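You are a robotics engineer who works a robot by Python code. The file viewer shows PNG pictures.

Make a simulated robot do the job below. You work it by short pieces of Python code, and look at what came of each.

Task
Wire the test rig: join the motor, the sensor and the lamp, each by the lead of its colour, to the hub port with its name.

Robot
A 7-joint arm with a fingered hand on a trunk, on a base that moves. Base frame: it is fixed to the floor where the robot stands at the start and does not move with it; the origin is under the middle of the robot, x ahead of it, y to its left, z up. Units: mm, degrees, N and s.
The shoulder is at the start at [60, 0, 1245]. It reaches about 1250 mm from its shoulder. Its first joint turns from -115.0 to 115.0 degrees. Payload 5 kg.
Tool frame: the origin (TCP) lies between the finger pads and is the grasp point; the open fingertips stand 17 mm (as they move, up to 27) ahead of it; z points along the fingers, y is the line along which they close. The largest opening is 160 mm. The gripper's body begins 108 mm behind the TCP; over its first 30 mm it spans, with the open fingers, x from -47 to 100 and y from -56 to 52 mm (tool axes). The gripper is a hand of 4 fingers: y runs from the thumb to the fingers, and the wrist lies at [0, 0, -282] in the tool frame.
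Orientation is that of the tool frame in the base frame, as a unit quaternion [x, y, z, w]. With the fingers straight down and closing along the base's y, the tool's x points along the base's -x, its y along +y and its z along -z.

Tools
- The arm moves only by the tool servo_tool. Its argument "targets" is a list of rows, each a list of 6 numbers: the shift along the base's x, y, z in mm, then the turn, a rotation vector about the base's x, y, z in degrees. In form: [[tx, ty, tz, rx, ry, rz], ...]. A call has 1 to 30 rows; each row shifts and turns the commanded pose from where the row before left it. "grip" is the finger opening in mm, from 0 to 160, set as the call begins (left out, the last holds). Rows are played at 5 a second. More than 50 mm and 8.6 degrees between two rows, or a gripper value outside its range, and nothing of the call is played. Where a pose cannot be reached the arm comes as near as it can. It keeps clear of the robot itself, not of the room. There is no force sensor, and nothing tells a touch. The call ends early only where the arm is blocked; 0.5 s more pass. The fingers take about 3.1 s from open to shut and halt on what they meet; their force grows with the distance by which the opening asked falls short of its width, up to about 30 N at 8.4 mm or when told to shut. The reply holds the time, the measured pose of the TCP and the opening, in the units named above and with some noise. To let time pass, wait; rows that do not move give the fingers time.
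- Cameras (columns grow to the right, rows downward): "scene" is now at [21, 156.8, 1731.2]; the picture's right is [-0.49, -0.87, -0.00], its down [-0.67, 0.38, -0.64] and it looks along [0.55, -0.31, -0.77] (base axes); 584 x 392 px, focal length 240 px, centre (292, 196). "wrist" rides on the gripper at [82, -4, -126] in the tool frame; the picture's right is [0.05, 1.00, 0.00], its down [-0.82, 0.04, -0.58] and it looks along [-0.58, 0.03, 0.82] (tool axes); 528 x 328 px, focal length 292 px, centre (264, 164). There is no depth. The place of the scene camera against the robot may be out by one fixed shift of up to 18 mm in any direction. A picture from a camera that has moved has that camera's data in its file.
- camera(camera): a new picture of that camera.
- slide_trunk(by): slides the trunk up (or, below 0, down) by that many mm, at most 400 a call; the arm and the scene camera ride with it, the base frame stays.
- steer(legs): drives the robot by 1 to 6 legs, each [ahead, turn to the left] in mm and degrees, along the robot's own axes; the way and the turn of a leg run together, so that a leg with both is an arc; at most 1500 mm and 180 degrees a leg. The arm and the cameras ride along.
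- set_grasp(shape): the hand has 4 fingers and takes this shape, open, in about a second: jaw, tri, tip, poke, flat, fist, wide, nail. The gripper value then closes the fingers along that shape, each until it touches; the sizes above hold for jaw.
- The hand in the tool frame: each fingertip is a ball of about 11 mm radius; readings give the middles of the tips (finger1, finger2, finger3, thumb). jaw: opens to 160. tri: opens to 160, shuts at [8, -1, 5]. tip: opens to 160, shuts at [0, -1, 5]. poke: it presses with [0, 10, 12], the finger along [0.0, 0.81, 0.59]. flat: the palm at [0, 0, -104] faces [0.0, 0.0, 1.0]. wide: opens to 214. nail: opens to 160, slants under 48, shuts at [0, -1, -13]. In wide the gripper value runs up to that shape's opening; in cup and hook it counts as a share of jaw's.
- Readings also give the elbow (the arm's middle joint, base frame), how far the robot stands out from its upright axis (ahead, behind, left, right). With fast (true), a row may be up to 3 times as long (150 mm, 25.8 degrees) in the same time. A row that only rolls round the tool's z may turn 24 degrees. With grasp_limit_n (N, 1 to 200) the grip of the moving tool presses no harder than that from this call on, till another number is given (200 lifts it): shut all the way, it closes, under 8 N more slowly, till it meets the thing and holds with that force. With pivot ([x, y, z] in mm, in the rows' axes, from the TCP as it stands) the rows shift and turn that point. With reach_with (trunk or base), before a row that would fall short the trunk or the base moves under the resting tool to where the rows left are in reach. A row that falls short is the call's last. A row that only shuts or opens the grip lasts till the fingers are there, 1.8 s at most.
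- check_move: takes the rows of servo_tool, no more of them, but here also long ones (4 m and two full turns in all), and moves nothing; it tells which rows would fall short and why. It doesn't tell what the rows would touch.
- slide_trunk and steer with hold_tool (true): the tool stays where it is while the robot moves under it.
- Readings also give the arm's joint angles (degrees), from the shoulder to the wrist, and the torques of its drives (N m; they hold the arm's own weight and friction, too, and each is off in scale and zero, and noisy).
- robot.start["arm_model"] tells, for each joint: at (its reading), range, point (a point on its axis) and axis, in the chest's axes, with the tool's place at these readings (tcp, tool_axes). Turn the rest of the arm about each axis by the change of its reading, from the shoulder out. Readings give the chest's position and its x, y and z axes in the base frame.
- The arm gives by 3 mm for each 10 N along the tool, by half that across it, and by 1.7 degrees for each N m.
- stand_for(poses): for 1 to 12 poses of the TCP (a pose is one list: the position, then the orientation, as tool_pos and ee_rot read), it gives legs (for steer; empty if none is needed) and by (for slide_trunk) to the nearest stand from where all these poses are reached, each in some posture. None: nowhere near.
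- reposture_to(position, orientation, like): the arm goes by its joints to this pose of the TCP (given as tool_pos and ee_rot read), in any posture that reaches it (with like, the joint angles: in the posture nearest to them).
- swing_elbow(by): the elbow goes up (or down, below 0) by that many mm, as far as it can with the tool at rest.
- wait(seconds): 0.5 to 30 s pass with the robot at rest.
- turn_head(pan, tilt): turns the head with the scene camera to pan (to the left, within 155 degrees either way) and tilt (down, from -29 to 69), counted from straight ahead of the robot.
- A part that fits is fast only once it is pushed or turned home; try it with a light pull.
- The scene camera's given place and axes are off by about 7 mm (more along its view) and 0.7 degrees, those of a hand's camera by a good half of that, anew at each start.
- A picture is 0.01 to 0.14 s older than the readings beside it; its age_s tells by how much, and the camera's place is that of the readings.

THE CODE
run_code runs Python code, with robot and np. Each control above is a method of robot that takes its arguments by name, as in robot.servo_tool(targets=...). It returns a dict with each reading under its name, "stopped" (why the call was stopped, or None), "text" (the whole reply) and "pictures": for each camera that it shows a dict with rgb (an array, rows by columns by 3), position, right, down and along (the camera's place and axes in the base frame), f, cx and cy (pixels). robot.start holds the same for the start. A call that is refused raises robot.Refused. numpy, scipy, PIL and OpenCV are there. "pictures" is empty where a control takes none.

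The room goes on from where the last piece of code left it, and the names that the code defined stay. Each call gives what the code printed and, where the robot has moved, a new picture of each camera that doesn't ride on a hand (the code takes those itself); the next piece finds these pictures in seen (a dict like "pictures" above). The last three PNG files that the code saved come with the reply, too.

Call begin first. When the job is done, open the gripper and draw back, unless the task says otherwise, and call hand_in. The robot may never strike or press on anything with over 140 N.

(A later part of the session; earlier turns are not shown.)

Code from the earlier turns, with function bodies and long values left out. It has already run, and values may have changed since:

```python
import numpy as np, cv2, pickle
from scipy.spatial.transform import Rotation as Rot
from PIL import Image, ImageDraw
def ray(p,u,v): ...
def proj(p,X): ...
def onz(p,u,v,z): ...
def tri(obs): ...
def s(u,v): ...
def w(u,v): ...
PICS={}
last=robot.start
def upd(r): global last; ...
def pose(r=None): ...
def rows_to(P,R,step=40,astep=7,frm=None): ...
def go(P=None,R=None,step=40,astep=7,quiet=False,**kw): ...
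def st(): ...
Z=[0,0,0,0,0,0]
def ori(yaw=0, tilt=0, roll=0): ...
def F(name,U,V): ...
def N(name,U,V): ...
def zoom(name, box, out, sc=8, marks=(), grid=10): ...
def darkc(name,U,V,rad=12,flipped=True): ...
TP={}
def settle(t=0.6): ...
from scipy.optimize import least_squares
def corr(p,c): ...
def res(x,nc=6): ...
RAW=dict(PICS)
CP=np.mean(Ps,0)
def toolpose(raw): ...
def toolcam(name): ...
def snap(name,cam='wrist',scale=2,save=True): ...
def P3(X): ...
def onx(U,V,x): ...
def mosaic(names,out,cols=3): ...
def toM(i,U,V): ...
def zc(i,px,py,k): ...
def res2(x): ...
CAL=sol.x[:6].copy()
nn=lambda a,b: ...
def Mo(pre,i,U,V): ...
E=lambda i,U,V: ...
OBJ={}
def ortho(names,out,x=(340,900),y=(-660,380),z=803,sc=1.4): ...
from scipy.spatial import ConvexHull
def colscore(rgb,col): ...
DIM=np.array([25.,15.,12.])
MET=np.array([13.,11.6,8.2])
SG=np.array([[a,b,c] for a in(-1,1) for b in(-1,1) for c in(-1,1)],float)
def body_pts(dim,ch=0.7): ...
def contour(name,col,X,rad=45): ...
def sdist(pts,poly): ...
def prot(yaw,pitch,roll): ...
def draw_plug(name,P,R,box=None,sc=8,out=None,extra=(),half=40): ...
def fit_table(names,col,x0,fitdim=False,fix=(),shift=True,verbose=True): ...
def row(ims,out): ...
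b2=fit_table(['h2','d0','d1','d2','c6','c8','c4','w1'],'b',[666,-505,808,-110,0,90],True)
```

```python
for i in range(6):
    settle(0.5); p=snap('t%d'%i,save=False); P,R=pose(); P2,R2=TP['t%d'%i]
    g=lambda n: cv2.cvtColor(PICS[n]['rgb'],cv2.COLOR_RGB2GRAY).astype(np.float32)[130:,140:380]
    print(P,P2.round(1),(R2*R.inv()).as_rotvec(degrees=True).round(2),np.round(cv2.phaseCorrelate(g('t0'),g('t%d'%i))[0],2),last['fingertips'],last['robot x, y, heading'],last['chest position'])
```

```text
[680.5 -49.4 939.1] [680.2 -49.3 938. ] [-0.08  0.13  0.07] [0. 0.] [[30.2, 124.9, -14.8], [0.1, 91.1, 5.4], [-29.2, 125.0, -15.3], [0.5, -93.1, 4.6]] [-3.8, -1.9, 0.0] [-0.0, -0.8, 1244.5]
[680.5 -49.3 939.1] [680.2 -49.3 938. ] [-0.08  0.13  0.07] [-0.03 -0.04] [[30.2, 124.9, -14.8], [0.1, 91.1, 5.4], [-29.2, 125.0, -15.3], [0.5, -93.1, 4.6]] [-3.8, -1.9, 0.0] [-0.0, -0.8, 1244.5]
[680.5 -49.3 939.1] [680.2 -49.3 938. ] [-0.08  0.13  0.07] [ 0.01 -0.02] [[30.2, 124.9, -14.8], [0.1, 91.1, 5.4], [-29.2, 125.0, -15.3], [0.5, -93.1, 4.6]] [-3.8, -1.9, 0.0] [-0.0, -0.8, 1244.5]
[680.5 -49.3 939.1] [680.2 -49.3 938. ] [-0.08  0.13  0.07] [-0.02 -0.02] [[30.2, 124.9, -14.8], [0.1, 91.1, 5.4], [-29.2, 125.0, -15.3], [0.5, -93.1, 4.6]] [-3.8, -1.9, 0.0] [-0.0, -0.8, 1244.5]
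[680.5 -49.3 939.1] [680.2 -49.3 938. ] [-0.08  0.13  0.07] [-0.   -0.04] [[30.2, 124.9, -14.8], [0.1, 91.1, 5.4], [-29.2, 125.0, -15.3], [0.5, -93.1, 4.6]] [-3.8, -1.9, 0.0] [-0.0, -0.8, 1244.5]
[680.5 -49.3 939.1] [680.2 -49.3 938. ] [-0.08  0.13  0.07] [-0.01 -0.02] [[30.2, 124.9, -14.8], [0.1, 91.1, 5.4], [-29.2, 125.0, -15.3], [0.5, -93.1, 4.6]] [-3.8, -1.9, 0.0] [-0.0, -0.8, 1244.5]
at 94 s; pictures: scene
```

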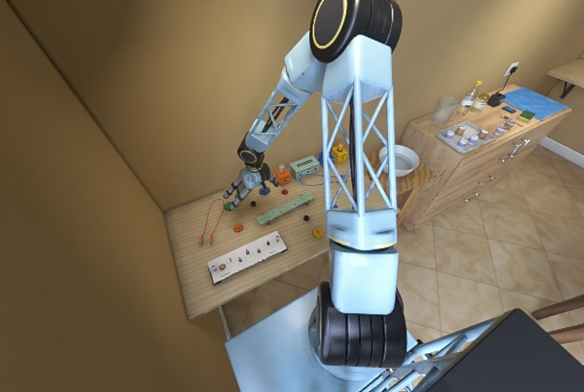

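```python
CMD=[(pose()[0]+TP['t5'][0])/2,Rot.concatenate([pose()[1],TP['t5'][1]]).mean()]
LOG=[]
def play(rows,**kw):
    for i in range(0,len(rows),30):
        r=upd(robot.servo_tool(targets=rows[i:i+30],**kw))
        if r.get('stopped'):
            CMD[0],CMD[1]=pose(); print(r['text']); return r
        for w_ in rows[i:i+30]:
            CMD[0]=CMD[0]+np.array(w_[:3]); CMD[1]=Rot.from_rotvec(w_[3:],degrees=True)*CMD[1]
    return r
def err():
    P,R=pose(); return np.r_[P-CMD[0],(R*CMD[1].inv()).as_rotvec(degrees=True)]
def st():
    print('t',last['clock'],'cmd',CMD[0].round(1),'err',err().round(1),'w',last['width'],'J',last['joint angles'])
def go(P=None,R=None,step=30,astep=6,quiet=False,**kw):
    r=play(rows_to(P,R,step,astep,frm=tuple(CMD)),**kw)
    if not quiet: st()
    return r
def rel(d,**kw): return go(CMD[0]+np.array(d,float),None,**kw)
def look(name,save=True,t=0.5):
    settle(t); snap(name,save=save); P2,R2=TP[name]
    e2=np.r_[P2-CMD[0],(R2*CMD[1].inv()).as_rotvec(degrees=True)]; LOG.append((name,err(),e2,CMD[0].copy(),CMD[1])); return e2
go([620,-300,960],ori(0,10)); print(look('t0',False).round(1))
for i,P in enumerate([[620,-480,920],[622,-480,920],[624,-480,920],[624,-482,920],[624,-484,920],[624,-484,918],[624,-484,916],[622,-484,916]]):
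    go(P,ori(0,0),quiet=True); e2=look('t%d'%i,False); print(P,err().round(1),e2.round(1),np.round(cv2.phaseCorrelate(g('t0'),g('t%d'%i))[0],2))
```

```text
t 96.3 cmd [ 620. -300.  960.] err [-0.9 -1.6  1.5 -0.  -0.1 -0. ] w 159.0 J [63.9, 45.2, 42.6, 114.6, -51.9, 30.0, -77.3]
[-2.  -2.8  0.9 -0.2 -0.  -0. ]
[620, -480, 920] [-1.4 -3.1  2.8 -0.1  0.1  0.1] [-1.5 -2.1 -0.1 -0.1  0.2  0.1] [0. 0.]
[622, -480, 920] [-0.6 -2.4  1.  -0.1  0.1  0.1] [-1.4 -2.   1.7 -0.1  0.2  0.2] [ 0.04 -1.26]
[624, -480, 920] [-0.7 -3.1 -0.3 -0.1  0.1  0.1] [-2.4 -1.7  1.5 -0.2  0.1  0.2] [-0.17 -2.62]
[624, -482, 920] [-1.7 -2.1  3.  -0.1  0.1  0.1] [-1.1 -1.2  0.9 -0.1 -0.   0.3] [ 1.68 -3.21]
[624, -484, 920] [ 0.7 -1.5  1.9 -0.1  0.1  0.1] [-0.2 -0.8  1.  -0.1 -0.   0.2] [ 3.55 -3.33]
[624, -484, 918] [-0.1 -2.3  0.6 -0.1  0.1  0.1] [-0.5  0.3  1.  -0.   0.1  0.3] [ 3.93 -1.79]
[624, -484, 916] [ 0.3 -1.7  1.3 -0.1  0.1  0.1] [-0.5 -0.7  1.2 -0.1  0.1  0.3] [5.38 0.03]
[622, -484, 916] [ 1.5 -1.8  0.4 -0.1  0.1  0.1] [-0.7 -2.5  1.3 -0.1  0.1  0.2] [4.23 1.71]
at 106 s; pictures: scene
```

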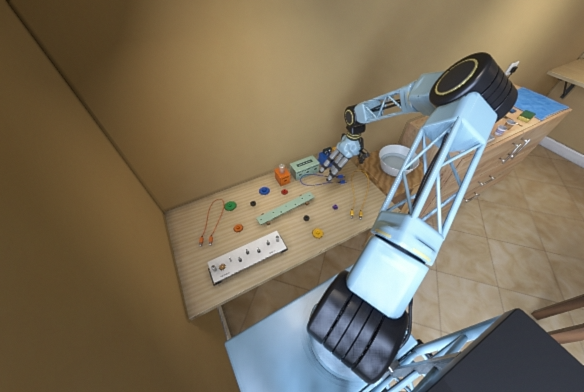

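```python
CMD[0]=CMD[0]+np.array([-0.5,-1.7,1.2])
def fuse(name,Pest):
    P2,R2=TP[name]; q=dict(RAW[name]); q['position']=Pest+R2.apply(CP); PICS[name]=corr(q,CAL); TP[name]=(Pest.copy(),R2)
def look(name,save=True,t=0.5,k=0.25,wc=0.5):
    settle(t); snap(name,save=save); P2,R2=TP[name]; m=(P2+pose()[0])/2; e=m-CMD[0]
    er=(R2*CMD[1].inv()).as_rotvec(degrees=True)
    fuse(name,CMD[0]+(1-wc)*e); CMD[0]=CMD[0]+k*e; CMD[1]=Rot.from_rotvec(k*er,degrees=True)*CMD[1]
    return np.r_[e,er]
go([585,-470,850],ori(-21,0),grip=0); settle(2); print(last['fingertips'],last['width'])
go([585,-470,826]); look('k0')
for z in range(824,811,-2):
    go([585,-470,z],quiet=True); e=look('k%d'%z,False,k=0,wc=0)
    a=cv2.cvtColor(PICS['k%d'%z]['rgb'],cv2.COLOR_RGB2GRAY).astype(np.float32); b=cv2.cvtColor(PICS['k0']['rgb'],cv2.COLOR_RGB2GRAY).astype(np.float32)
    print(z,e.round(1),last['joint torques'],last['fingertips'][1],last['fingertips'][3],np.round(cv2.phaseCorrelate(b[200:300,190:330],a[200:300,190:330])[0],2))
go([585,-470,830])
mosaic(['k%d'%z for z in (822,820,818,816,814,812)],'a.png')
```

```text
t 107.7 cmd [ 585. -470.  850.] err [ 1.1 -0.2  0.2 -0.1  0.   0. ] w 137.1 J [65.7, 60.3, 34.4, 94.8, -48.5, 41.0, -75.4]
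[[30.2, 124.9, -14.8], [0.9, 49.7, 5.7], [-29.2, 125.0, -15.3], [-0.1, -58.8, 3.6]] 85.6
t 110.4 cmd [ 585. -470.  826.] err [-0.7 -0.5  0.6  0.   0.1  0. ] w 66.5 J [64.9, 62.2, 33.0, 94.0, -49.3, 39.6, -75.1]
824 [ 0.  -0.2 -0.   0.1  0.1  0.1] [-1.05, -47.72, 13.52, -9.07, 0.21, 0.15, -0.29] [0.7, 6.8, 5.7] [0.3, -16.6, 4.4] [0.32 2.78]
822 [0.9 0.1 0.5 0.  0.1 0.1] [-0.42, -48.06, 13.48, -8.69, 0.3, 0.22, -0.33] [0.6, 6.1, 6.7] [-0.3, -9.8, 3.5] [-0.39  3.77]
820 [ 0.5 -0.4  0.8 -0.   0.1  0.1] [-0.94, -48.27, 13.34, -8.07, 0.29, 0.22, -0.37] [0.6, 6.1, 6.7] [-0.3, -9.8, 3.5] [-0.7   5.89]
818 [ 1.  -0.3 -0.3  0.   0.1  0.1] [-0.26, -47.49, 13.4, -7.94, 0.2, 0.19, -0.35] [0.6, 6.1, 6.7] [-0.3, -9.8, 3.5] [-0.47  7.94]
816 [ 0.7 -0.3  1.5 -0.1  0.1  0.1] [-0.7, -44.08, 11.88, -6.64, 0.35, 0.34, -0.38] [0.6, 6.1, 6.7] [-0.3, -9.8, 3.5] [-0.51  8.37]
814 [ 0.8 -1.1  3.1 -0.2  0.1  0.1] [-1.55, -41.83, 10.98, -7.25, 0.15, -0.33, -0.28] [0.6, 6.1, 6.7] [-0.3, -9.8, 3.5] [0.25 8.82]
812 [ 0.2 -0.5  5.5 -0.3  0.1  0.1] [-1.93, -41.04, 12.38, -6.41, 0.62, -0.63, -0.34] [0.6, 6.1, 6.7] [-0.3, -9.8, 3.5] [0.21 8.85]
t 119.2 cmd [ 585. -470.  830.] err [ 0.6  1.1 -1.  -0.1  0.1  0.1] w 0.0 J [64.7, 61.7, 32.9, 94.2, -49.0, 39.6, -75.3]
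at 119 s; pictures: scene, k0.png, a.png
```

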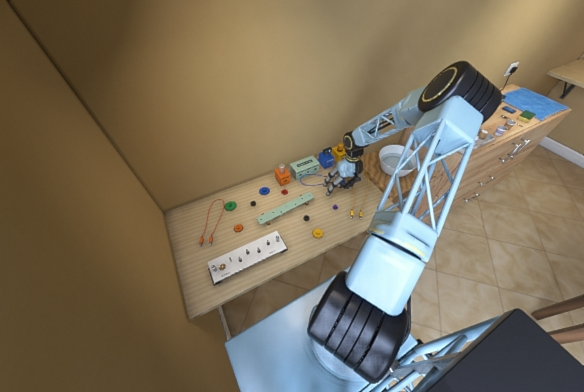

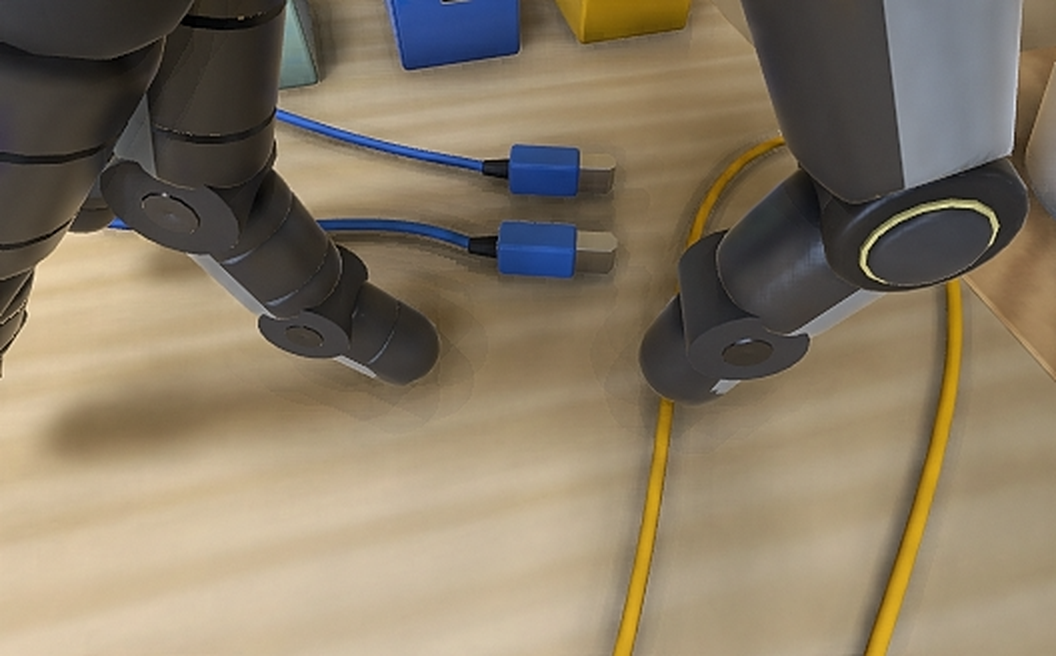

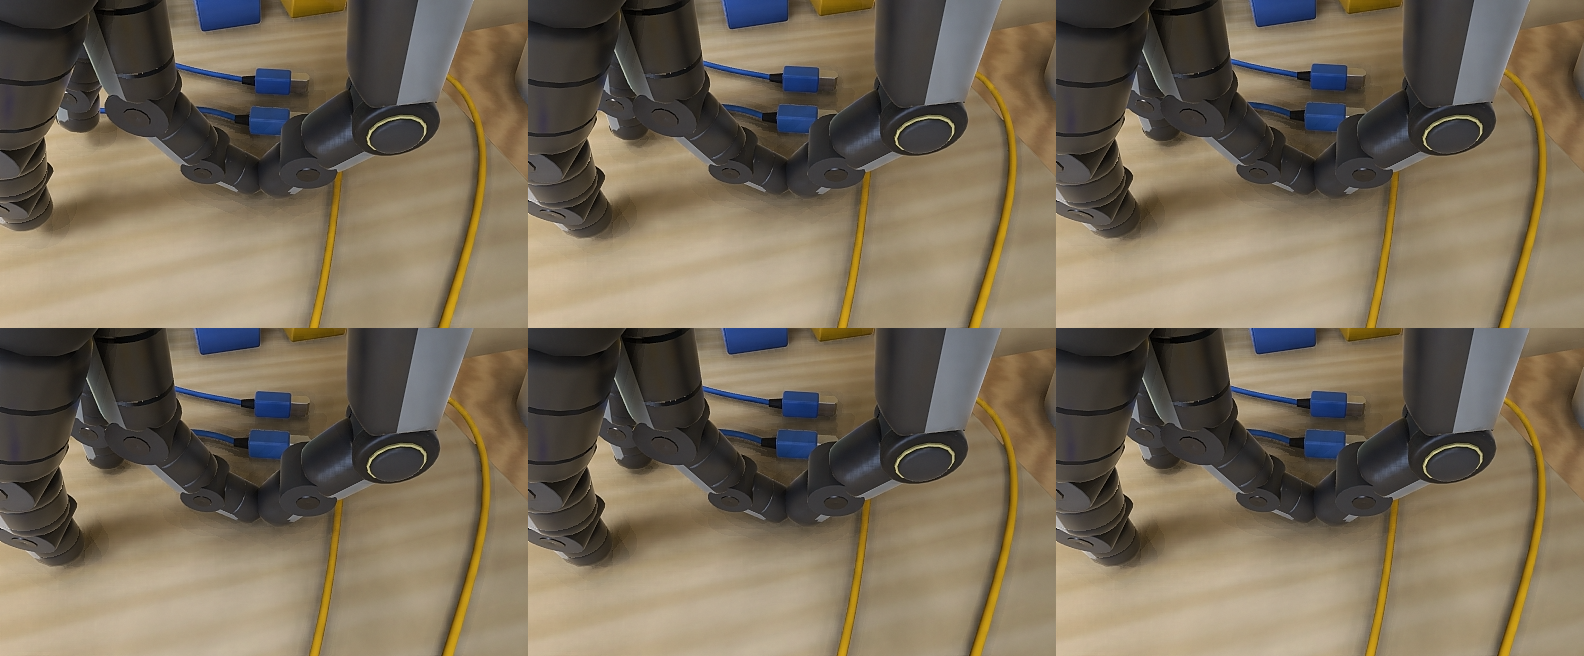

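```python
print(last['fingertips'])
go([585,-470,860])
for gq in [0,8,12,16,24,12,5,0,24]:
    play([Z],grip=gq); settle(1.5); print(gq,last['width'],last['fingertips'])
```

```text
[[30.1, 95.6, 4.1], [0.6, 6.1, 6.7], [-29.6, 94.5, 5.4], [-0.3, -9.8, 3.5]]
t 119.8 cmd [ 585. -470.  860.] err [ 0.7 -0.5 -1.1 -0.1 -0.   0.3] w 0.0 J [65.6, 59.1, 34.2, 95.3, -47.4, 41.0, -76.3]
0 0.0 [[30.1, 95.6, 4.1], [0.6, 6.1, 6.7], [-29.6, 94.5, 5.4], [-0.3, -9.8, 3.5]]
8 7.6 [[29.9, 123.7, -14.9], [-0.5, 15.3, 5.8], [-30.4, 121.7, -12.4], [-0.3, -15.5, 3.8]]
12 11.3 [[29.9, 123.7, -14.9], [-0.4, 15.8, 6.5], [-30.4, 121.7, -12.4], [-0.2, -19.0, 4.0]]
16 15.0 [[29.9, 123.7, -14.9], [-0.6, 18.2, 7.3], [-30.4, 121.7, -12.4], [-0.3, -20.7, 4.5]]
24 22.3 [[29.9, 123.7, -14.9], [0.2, 22.3, 6.7], [-30.4, 121.7, -12.4], [0.5, -23.6, 4.2]]
12 10.9 [[29.3, 124.9, -14.8], [-0.2, 16.1, 5.1], [-29.7, 118.5, -10.1], [-0.2, -17.9, 3.5]]
5 4.2 [[29.6, 125.4, -15.5], [-0.5, 13.0, 5.9], [-29.9, 123.4, -12.3], [0.2, -14.2, 3.9]]
0 0.1 [[30.6, 95.3, 3.8], [-1.0, 7.3, 6.0], [-29.8, 94.6, 5.2], [0.0, -9.2, 3.4]]
24 22.8 [[30.0, 124.8, -15.0], [0.0, 22.4, 6.1], [-29.4, 120.0, -8.9], [0.0, -25.0, 4.3]]
at 141 s; pictures: scene
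```

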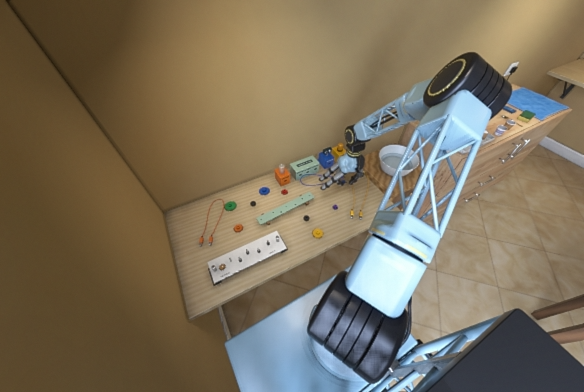

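```python
for gq,f_ in [(0,5),(0,10),(0,15),(0,20),(0,200),(0,10),(1,200),(2,200),(3,200)]:
    play([Z],grip=gq,grasp_limit_n=f_); settle(2); print(gq,f_,last['width'],last['fingertips'])
```

```text
0 5 0.0 [[30.2, 107.6, -1.1], [0.2, 9.6, 7.1], [-30.4, 100.1, 1.3], [0.3, -10.1, 4.2]]
0 10 0.0 [[29.8, 95.0, 3.4], [-0.3, 9.4, 6.5], [-30.1, 94.1, 3.8], [0.1, -8.9, 3.2]]
0 15 0.0 [[29.8, 95.0, 3.4], [-0.3, 9.4, 6.5], [-30.1, 94.1, 3.8], [0.4, -8.4, 4.1]]
0 20 0.0 [[29.8, 95.0, 3.4], [0.5, 8.1, 6.2], [-30.1, 94.1, 3.8], [0.4, -8.4, 4.1]]
0 200 0.0 [[29.8, 95.0, 3.4], [0.5, 8.1, 6.2], [-30.1, 94.1, 4.2], [-0.1, -8.3, 3.1]]
0 10 0.0 [[30.1, 94.3, 3.7], [-0.5, 9.1, 6.9], [-30.6, 94.5, 4.0], [0.3, -9.7, 3.8]]
1 200 0.0 [[30.1, 94.3, 3.7], [0.1, 9.1, 6.2], [-30.6, 94.5, 4.0], [0.1, -7.0, 3.5]]
2 200 0.0 [[30.3, 94.0, 5.3], [0.1, 9.1, 6.2], [-29.8, 93.7, 4.8], [0.1, -7.0, 3.5]]
3 200 0.0 [[30.3, 94.0, 5.3], [0.1, 9.1, 6.2], [-29.6, 93.8, 4.8], [0.1, -7.0, 3.5]]
at 179 s; pictures: scene
```

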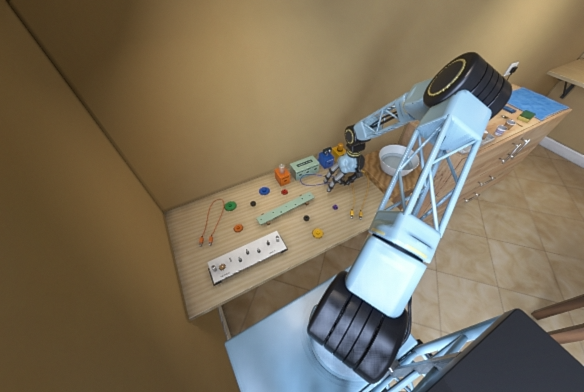

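```python
play([Z],grip=12,grasp_limit_n=200); settle(2); print(last['width'],last['fingertips'])
play([Z],grip=0,grasp_limit_n=2); print(last['clock'],last['width'],last['fingertips'])
for i in range(5): settle(1); print(last['clock'],last['width'],last['fingertips'])
play([Z],grip=12,grasp_limit_n=200); settle(2); print(last['width'],last['fingertips'])
play([Z],grip=0,grasp_limit_n=200); print(last['clock'],last['width'],last['fingertips'])
for i in range(3): settle(.5); print(last['clock'],last['width'],last['fingertips'])
for sh in ['nail','tri']:
    upd(robot.set_grasp(shape=sh)); play([Z],grip=0); settle(4); print(sh,last['clock'],last['width'],last['fingertips'])
upd(robot.set_grasp(shape='tip')); play([Z],grip=5); settle(4); print(last['width'],last['fingertips'])
```

```text
11.8 [[30.1, 125.2, -13.9], [0.2, 15.8, 5.8], [-30.3, 125.1, -15.3], [0.3, -18.1, 4.1]]
183.1 0.0 [[30.0, 122.2, -13.3], [-0.3, 9.5, 7.1], [-30.0, 122.0, -13.0], [0.0, -9.7, 5.4]]
184.1 0.0 [[30.0, 116.4, -6.5], [-0.7, 10.4, 6.1], [-29.5, 116.0, -7.8], [0.0, -9.7, 5.4]]
185.1 0.0 [[29.9, 114.8, -6.8], [-0.7, 10.4, 6.1], [-30.4, 114.3, -7.2], [0.0, -9.7, 5.4]]
186.1 0.0 [[29.9, 114.8, -6.8], [-0.7, 10.4, 6.1], [-30.4, 114.3, -7.2], [0.0, -9.7, 5.4]]
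187.1 0.0 [[29.9, 114.8, -6.8], [-0.7, 10.4, 6.1], [-30.4, 114.3, -7.2], [0.0, -9.7, 5.4]]
188.1 0.0 [[29.9, 114.8, -6.8], [-0.7, 10.4, 6.1], [-30.4, 114.3, -7.2], [0.0, -9.7, 5.4]]
11.9 [[30.6, 123.6, -14.5], [-1.0, 16.5, 6.1], [-30.3, 122.4, -12.6], [-0.1, -18.3, 4.6]]
192.2 0.1 [[30.0, 119.6, -10.6], [0.4, 7.3, 6.8], [-29.5, 115.0, -6.7], [-0.4, -9.4, 4.1]]
192.8 0.1 [[29.8, 107.4, -2.1], [0.4, 7.3, 6.8], [-30.2, 109.1, -2.4], [-0.2, -7.6, 2.6]]
193.3 0.1 [[29.0, 99.4, 3.1], [0.4, 7.3, 6.8], [-30.0, 103.4, 1.0], [-0.2, -7.6, 2.6]]
193.8 0.1 [[29.7, 94.9, 3.4], [0.4, 7.3, 6.8], [-30.2, 98.5, 3.1], [-0.2, -7.6, 2.6]]
nail 204.2 0.0 [[30.7, 94.3, 3.9], [-0.2, 5.2, -12.4], [-30.0, 94.9, 4.7], [0.3, -11.1, -14.8]]
tri 214.6 0.0 [[30.0, -12.7, -3.0], [0.8, 9.4, 6.3], [-30.3, 94.9, 4.9], [-0.2, -7.2, 1.4]]
4.8 [[30.5, 123.9, -15.1], [0.3, 12.7, 6.4], [-30.2, 123.9, -14.4], [0.1, -15.4, 4.1]]
at 223 s; pictures: scene
```

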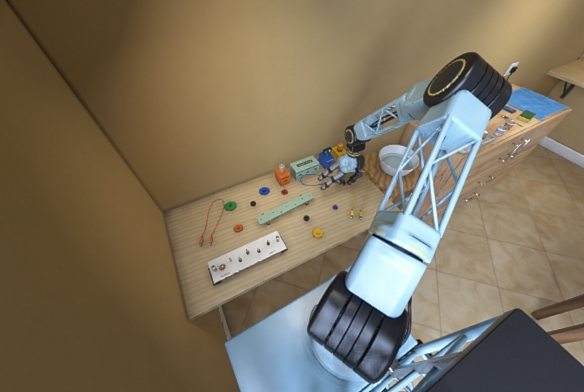

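```python
ZT=800.0
def occl_mask(p,c,P,R,m=1.0):
    # contour points that are not at the metal nose or the strain relief
    keep=np.ones(len(c),bool)
    for cen,dm in ((np.array([DIM[0]/2+MET[0]/2,0,0]),MET),(np.array([-DIM[0]/2-5,0,0]),np.array([10,7.5,7.5]))):
        sgn=np.sign(cen[0]); facing=(p['position']-(P+R.apply([sgn*DIM[0]/2,0,0])))@R.apply([sgn,0,0])>0
        if facing: keep&=sdist(c,proj(p,P+R.apply(cen+SG*dm/2)))>m
    return keep
def fit_table(names,col,x0,fitdim=False,fix=(),wsh=2,verbose=True):
    x0=np.array(x0,float); cs0=[(n,contour(n,col,x0[:3])) for n in names]; cs0=[c for c in cs0 if c[1] is not None]
    x=np.r_[x0,DIM,np.zeros(2*len(cs0))]
    for it in range(3):
        cs=cs0 if it==0 else [(n,c[occl_mask(PICS[n],c+x[9+2*i:11+2*i],x[:3],prot(*x[3:6]))]) for i,(n,c) in enumerate(cs0)]
        def f(x):
            dim=x[6:9] if fitdim else DIM; B=x[:3]+prot(*x[3:6]).apply(body_pts(dim.copy())); o=[]
            for i,(n,c) in enumerate(cs):
                sh=x[9+2*i:11+2*i]; o+=[sdist(c+sh,proj(PICS[n],B))*np.sqrt(60/len(c)),sh*wsh]
            o.append(np.array([(x[k]-x0[k])*20 for k in fix])); o.append((x[6:9]-DIM)*.01); o.append((x[4:6]-x0[4:6])*.02)
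            return np.concatenate(o)
        s_=least_squares(f,x,loss='soft_l1',f_scale=.5); x=s_.x
    if verbose: print(col,x[:6].round(1),'dim',x[6:9].round(1),'rms',np.std(s_.fun).round(2),'shifts',x[9:].round(1))
    return x[:6]
fit_table(['h2','d0','d1','d2','c6','c8','c4','k0'],'b',[666,-505,808,-110,0,90],True,wsh=.5)
fit_table(['d0','d1','d2','c8','c0','k0'],'b',[630,-490,808,-110,0,90],True,wsh=.5)
go([646,-497,860],ori(-21,0),grip=40); look('s0')
```

```text
b [ 665.4 -504.7  806.9 -113.8    3.    89.5] dim [25.8 14.5 12.1] rms 0.27 shifts [-1.1 -0.5 -0.  -0.7  0.4 -0.5 -2.2 -0.3  0.4  0.   0.4  0.7 -0.2 -0.1  0.   1.2]
b [ 629.2 -490.5  806.6 -112.2    0.7   89.4] dim [25.8 14.5 12.3] rms 0.25 shifts [-0.2 -0.2  0.4  0.  -1.7 -0.4 -0.5  0.8 -0.3 -1.1 -0.4  1.9]
t 224.1 cmd [ 646. -497.  860.] err [ 0.5  1.4 -0.2  0.1  0.1  0. ] w 38.4 J [62.5, 64.4, 36.2, 83.1, -45.7, 48.1, -79.5]
at 225 s; pictures: scene, s0.png
```

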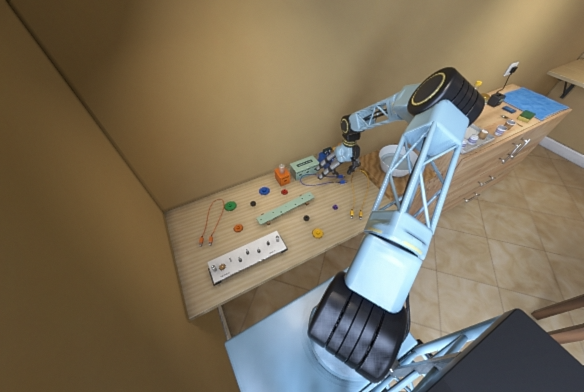

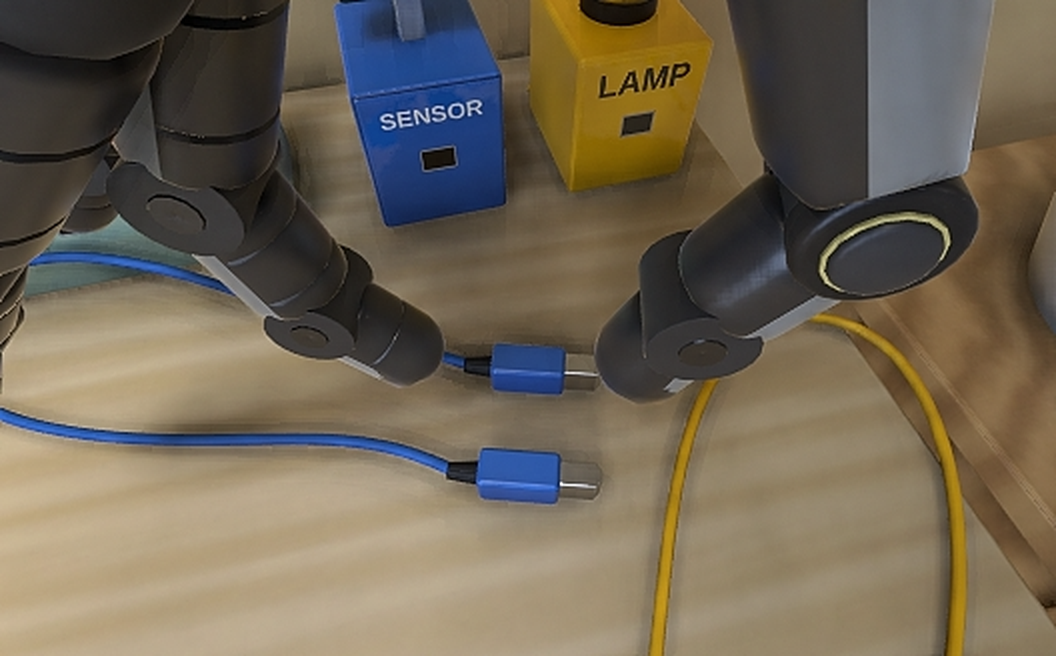

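```python
DIM[:]=[26,14.7,12]
b1=fit_table(['k0','s0','d0','c0'],'b',[629,-490.5,807.3,-112,0,90],fix=(2,4,5))
b2=fit_table(['k0','s0','d0','c6'],'b',[665.4,-504.7,807.3,-113,0,90],fix=(2,4,5))
def uv_(yaw): a=np.radians(yaw); return np.array([np.cos(a),np.sin(a),0]),np.array([-np.sin(a),np.cos(a),0])
def path(pts,**kw):
    rows=[];cur=CMD[0].copy()
    for q in pts: rows.append([*map(float,np.array(q)-cur),0,0,0]); cur=np.array(q,float)
    return play(rows,**kw)
def sweep_pts(pl,side,R,ball,back=2,s0=19.5):
    # side=+1: finger on the plug's left, pushes it to the right
    a,l=uv_(pl[3]); c=np.array([pl[0],pl[1],ZT])-back*a; off=R.apply(ball)
    sh=[(s0,13),(17.5,13),(15.5,14.7),(13.5,16.5),(11.5,18),(9,19.3),(6,20.5),(3,21.7),(0,23),(-2,24)]
    return [c+side*s_*l+[0,0,h]-off for s_,h in sh]
play([Z],grip=20); settle(1.0); print(last['fingertips'])
Rk=ori(b1[3]+90,0); ball=np.array([0,20.7,6.2])
sp=sweep_pts(b1,+1,Rk,ball)
go(sp[0]+[0,0,20],Rk); print(look('s1')); 
go(sp[0],step=5); print(look('s2'))
```

```text
b [ 628.2 -489.8  807.3 -111.9    0.    90. ] dim [26.  14.7 12. ] rms 0.32 shifts [-0.1  1.3  0.4  0.4  0.1 -0.6 -1.  -1.6]
b [ 664.6 -504.5  807.3 -111.7    0.    90. ] dim [26.  14.7 12. ] rms 0.33 shifts [-0.1  0.8  0.2  0.3  0.2 -1.  -0.2 -0.6]
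[[30.5, 125.3, -15.2], [-0.1, 20.8, 6.7], [-29.7, 125.5, -15.1], [-0.1, -21.9, 4.1]]
t 227.6 cmd [ 639.3 -514.5  839.2] err [-0.3  0.6  0.   0.   0.2  0.4] w 19.4 J [63.0, 66.4, 35.2, 81.3, -46.0, 47.3, -80.5]
[ 0.255  0.614 -0.22  -0.124  0.02   0.362]
t 229.3 cmd [ 639.3 -514.5  819.2] err [-1.4 -0.6  1.3  0.1  0.2  0.3] w 19.4 J [62.4, 67.8, 34.3, 80.7, -46.5, 46.1, -80.2]
[-0.94  -0.123  0.759 -0.057  0.107  0.306]
at 230 s; pictures: scene, s1.png, s2.png
```

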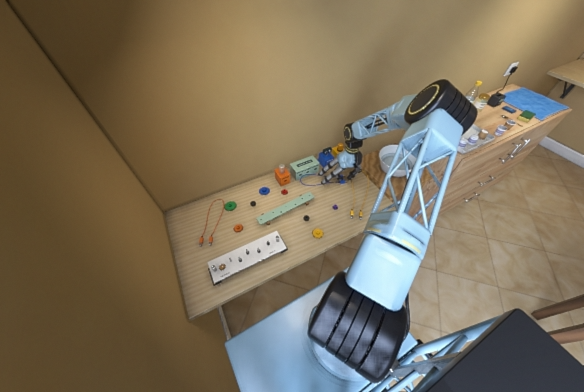

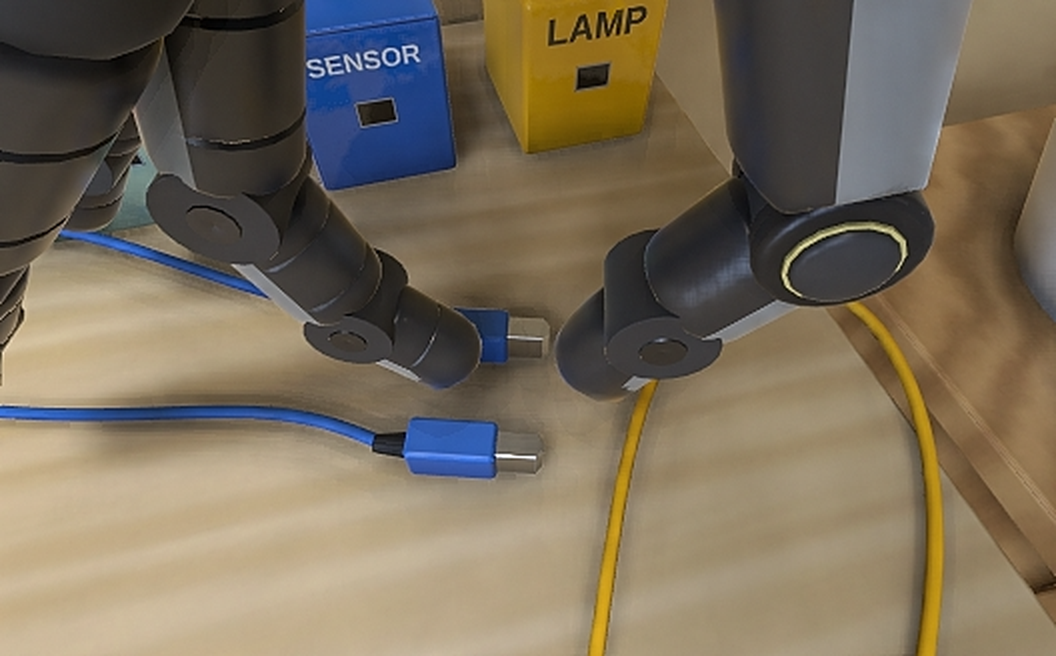

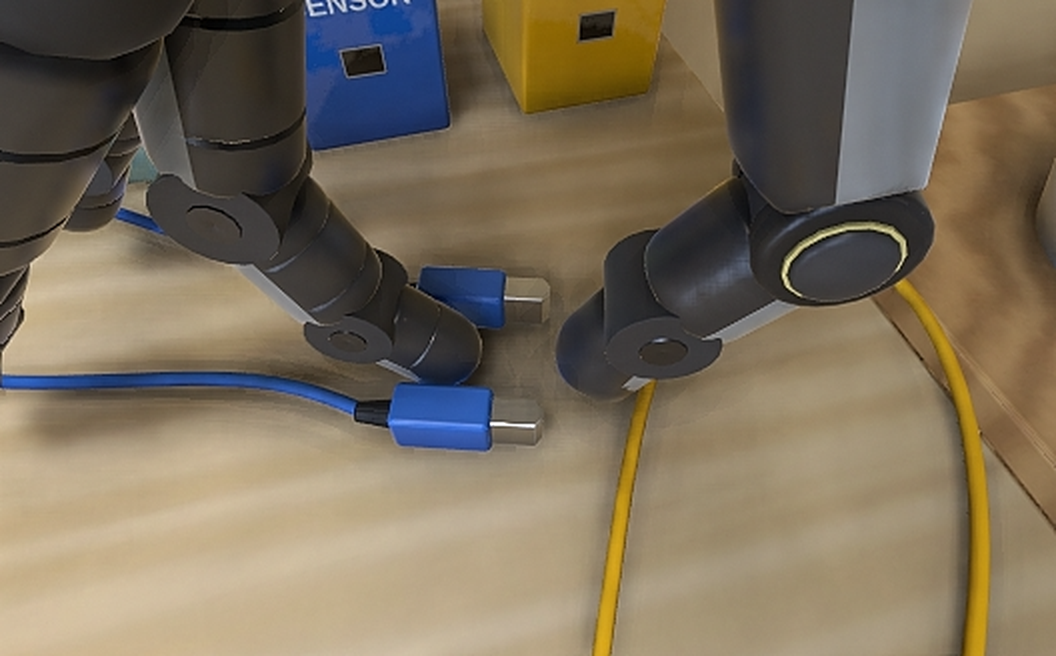

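```python
ims=[]
for i,(a_,b_) in enumerate([(1,4),(4,6),(6,8),(8,10)]):
    path(sp[a_:b_]); look('s%d'%(3+i),False); ims.append(zoom('s%d'%(3+i),(300,240,620,480),None,4))
row(ims[:2],'a.png'); row(ims[2:],'b.png')
```

```text
at 235 s; pictures: scene, a.png, b.png
```

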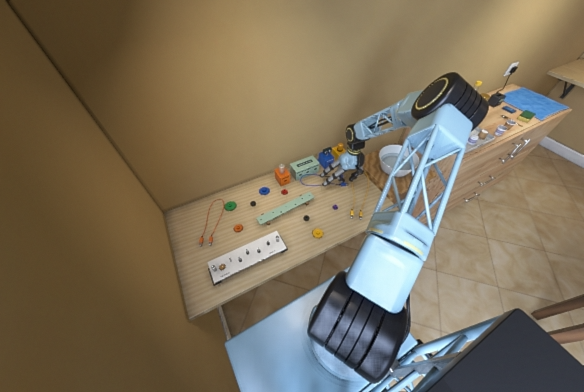

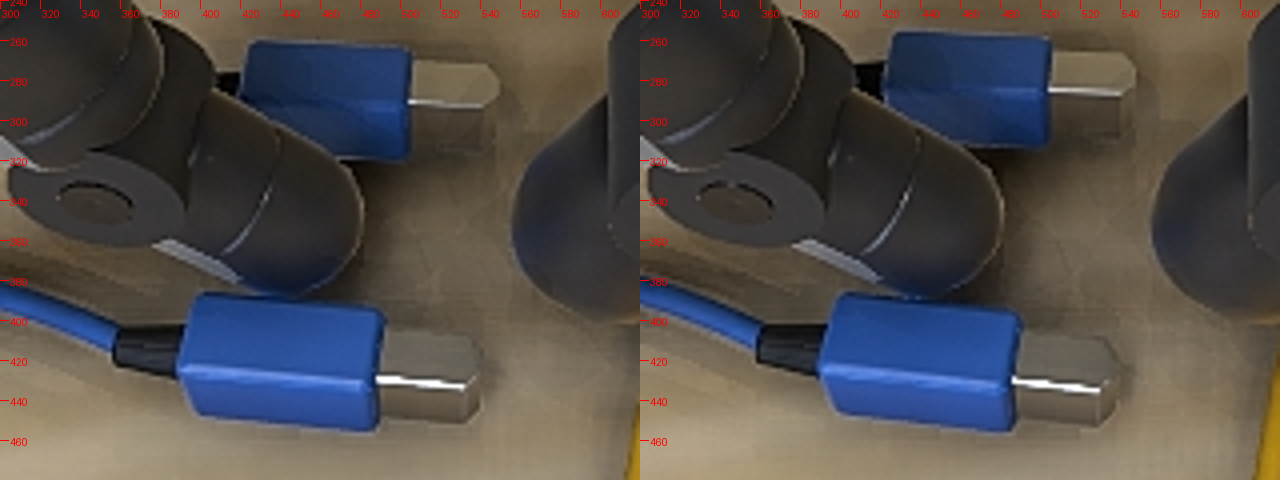

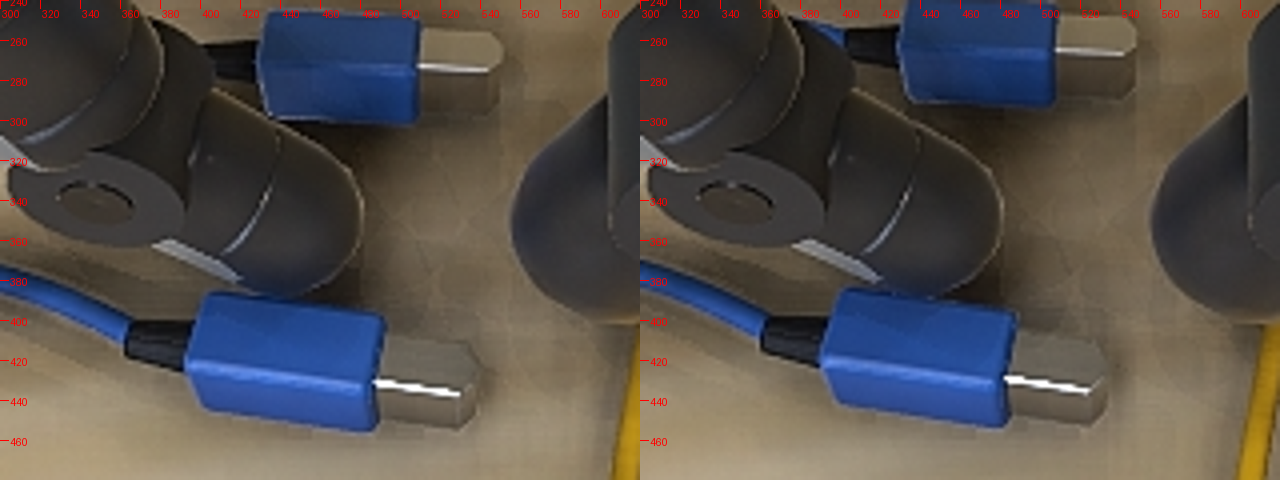

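```python
rel([0,0,15],step=5); look('s7')
rel([-40,25,10],step=15); look('s8',False)
b1n=fit_table(['s7','s8'],'b',[611,-484,807.3,-116,0,90])
for n in ['s2','s3','s4','s5','s6']:
    c=TP[n][0]+TP[n][1].apply(ball); a,l=uv_(-112); 
    fit_table([n],'b',[*(c-17*l+2*a)[:2],807.5,-113,0,90],fix=(2,),wsh=30); print('  ball',c.round(1))
```

```text
t 235.8 cmd [ 619.3 -506.4  844.9] err [-0.1 -1.4 -0.3 -0.   0.1  0.1] w 19.4 J [64.1, 64.0, 34.4, 85.6, -45.9, 45.1, -79.7]
t 237.6 cmd [ 579.2 -481.6  854.8] err [ 0.8 -0.5  0.  -0.  -0.  -0.1] w 19.4 J [66.6, 59.9, 34.4, 94.5, -48.0, 41.3, -76.3]
b [ 614.1 -482.2  804.2 -119.6    6.5   87.4] dim [26.  14.7 12. ] rms 1.89 shifts [-0.1  0.2  0.2 -0.3]
b [ 628.1 -490.5  807.5 -117.4   10.3   65.2] dim [26.  14.7 12. ] rms 1.72 shifts [ 0. -0.]
  ball [ 646.4 -495.3  813.3]
b [ 623.4 -487.8  807.5 -117.4    7.6   81. ] dim [26.  14.7 12. ] rms 1.58 shifts [ 0. -0.]
  ball [ 641.8 -493.   816.5]
b [ 620.4 -485.8  807.5 -118.4    7.7   83.5] dim [26.  14.7 12. ] rms 1.37 shifts [0. 0.]
  ball [ 637.4 -491.2  819.5]
b [ 615.7 -484.6  807.5 -120.2    5.7   84.6] dim [26.  14.7 12. ] rms 1.14 shifts [ 0. -0.]
  ball [ 631.8 -489.3  821.5]
b [ 612.7 -481.8  807.5 -120.9    6.2   83.9] dim [26.  14.7 12. ] rms 0.92 shifts [ 0. -0.]
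  ball [ 626.9 -487.2  823.4]
at 238 s; pictures: scene, s7.png
```

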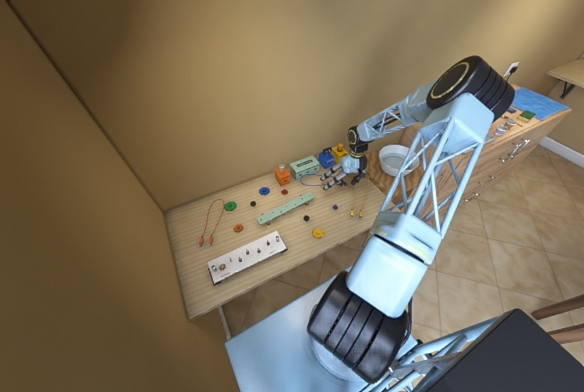

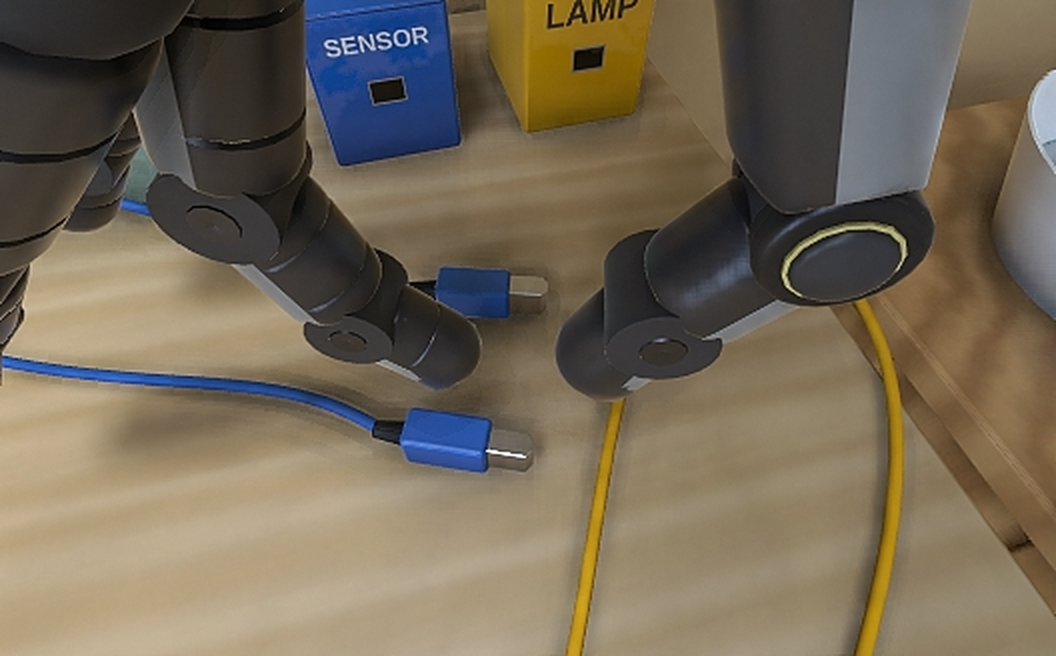

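```python
b1n=fit_table(['s8'],'b',[613,-482,807.3,-120,0,90],fix=(2,4,5),wsh=30)
go([600,-470,880],None)
go([616,-476,865],ori(-120,0),grip=40); look('g0')
b1n=fit_table(['s8','g0'],'b',[613,-482,807.3,-120,0,90])
row([draw_plug(n,b1n[:3],prot(*b1n[3:]),sc=7,half=45) for n in ['s8','g0']],'a.png')
```

```text
b [ 612.3 -481.8  807.3 -115.3    0.    90. ] dim [26.  14.7 12. ] rms 2.66 shifts [0. 0.]
t 238.9 cmd [ 600. -470.  880.] err [-0.9  1.1  0.7 -0.1 -0.1 -0.1] w 19.4 J [65.3, 58.5, 35.6, 93.7, -46.3, 43.6, -76.1]
t 242.8 cmd [ 616. -476.  865.] err [-1.3 -1.   1.1 -0.  -0.  -0.2] w 39.2 J [50.1, 55.5, 13.8, 90.4, -19.2, 36.5, 3.7]
b [ 614.7 -482.8  803.2 -118.7    5.5   85.3] dim [26.  14.7 12. ] rms 1.96 shifts [-0.  -0.2  0.2 -0. ]
at 243 s; pictures: scene, g0.png, a.png
```

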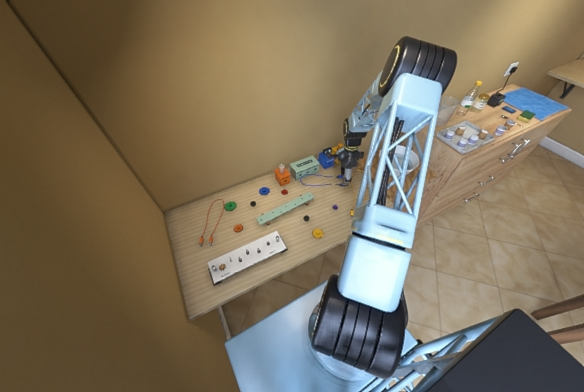

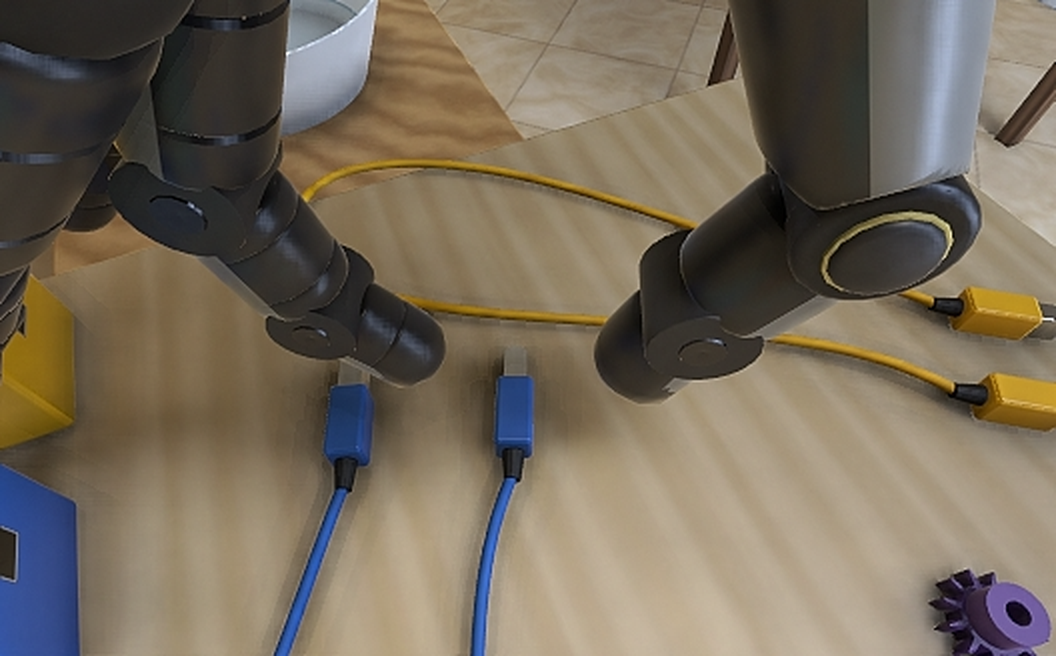

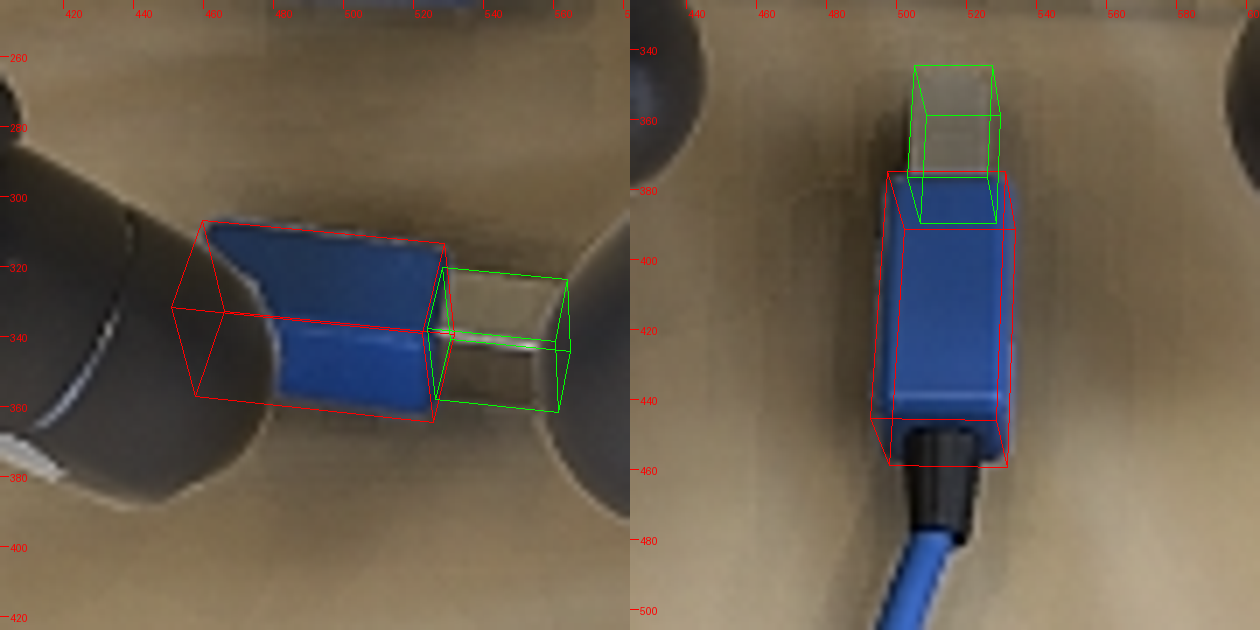

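```python
b1n=fit_table(['g0'],'b',[613,-482,807.3,-120,0,90],fix=(2,4,5),wsh=30)
PIN=np.array([0,-1.0,5.2])     # middle of the two tip balls in the tool frame
def gori(yaw,tilt,roll=0,lev=3.0):
    # tool orientation with the line of the two tips level when roll=0
    return ori(yaw,tilt,roll)*Rot.from_euler('x',-lev,degrees=True)
R=gori(0,0); print(R.apply([0,17,6.2]),R.apply([0,-19,4.0]))
def gopin(Pp,R=None,**kw):
    R=CMD[1] if R is None else R
    return go(np.array(Pp,float)-R.apply(PIN),R,**kw)
def pinpos(): return CMD[0]+CMD[1].apply(PIN)
Rg=gori(b1n[3],0); a,l=uv_(b1n[3]); tgt=np.array([*b1n[:2],ZT+11.8])-2*a
gopin(tgt+[0,0,20],Rg,grip=20); look('g1',False)
gopin(tgt,Rg,step=5); look('g2')
```

```text
b [ 615.6 -480.6  807.3 -119.1   -0.    90. ] dim [26.  14.7 12. ] rms 0.35 shifts [ 0. -0.]
[ 0.    17.301 -5.302] [  0.    -18.765  -4.989]
t 244.0 cmd [ 617.2 -479.2  837. ] err [ 1.  -1.6  0.4  0.   0.1  0.1] w 25.4 J [50.0, 57.3, 13.0, 91.4, -20.3, 30.7, 3.2]
t 245.8 cmd [ 617.2 -479.2  817. ] err [-0.8 -0.2  3.6 -0.   0.2 -0. ] w 20.1 J [49.6, 58.9, 12.5, 90.9, -20.4, 29.7, 3.4]
at 246 s; pictures: scene, g2.png
```

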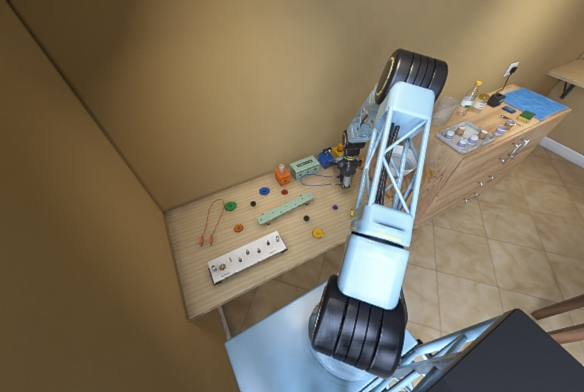

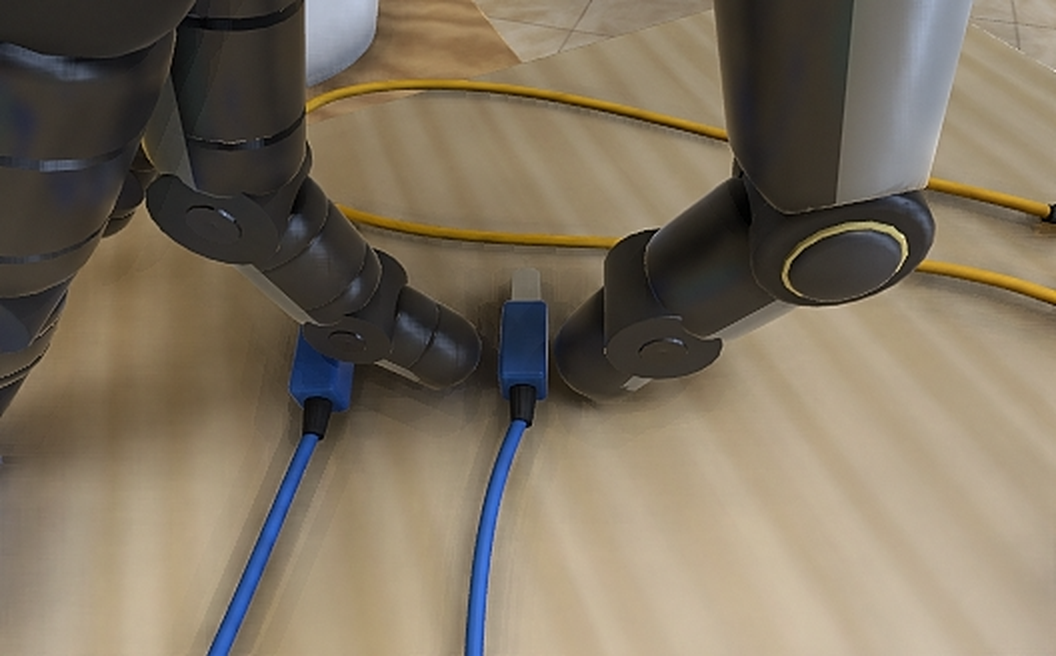

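```python
print(toolpose(RAW['g2'])[0],last['joint torques'])
play([Z],grip=0,grasp_limit_n=15); print(last['clock'],last['width'],last['fingertips']); settle(1.0); print(last['width'],last['fingertips'])
look('g3',False)
rel([0,0,30],step=8); look('g4',t=1.5); print(last['width'],last['fingertips'])
settle(3); look('g5',False)
row([zoom(n,(420,240,640,460),None,4) for n in ['g3','g4','g5']],'a.png')
```

```text
[ 616.714 -479.296  819.701] [-0.71, -43.59, 7.15, -9.15, 0.15, -0.28, -0.35]
247.6 9.8 [[30.5, 110.3, -4.1], [-0.6, 13.0, 6.3], [-29.5, 109.5, -2.0], [0.6, -17.1, 2.6]]
9.8 [[29.2, 98.2, 2.8], [-0.6, 13.0, 6.3], [-30.3, 102.8, 2.8], [0.6, -17.1, 2.6]]
t 250.4 cmd [ 617.2 -479.4  848.2] err [-0.5  0.2 -1.7  0.1 -0.1  0.1] w 9.8 J [50.3, 56.3, 13.4, 92.0, -20.5, 31.1, 3.5]
9.8 [[29.8, 93.9, 3.6], [-0.6, 13.0, 6.3], [-30.3, 102.8, 2.8], [0.6, -17.1, 2.6]]
at 255 s; pictures: scene, g4.png, a.png
```

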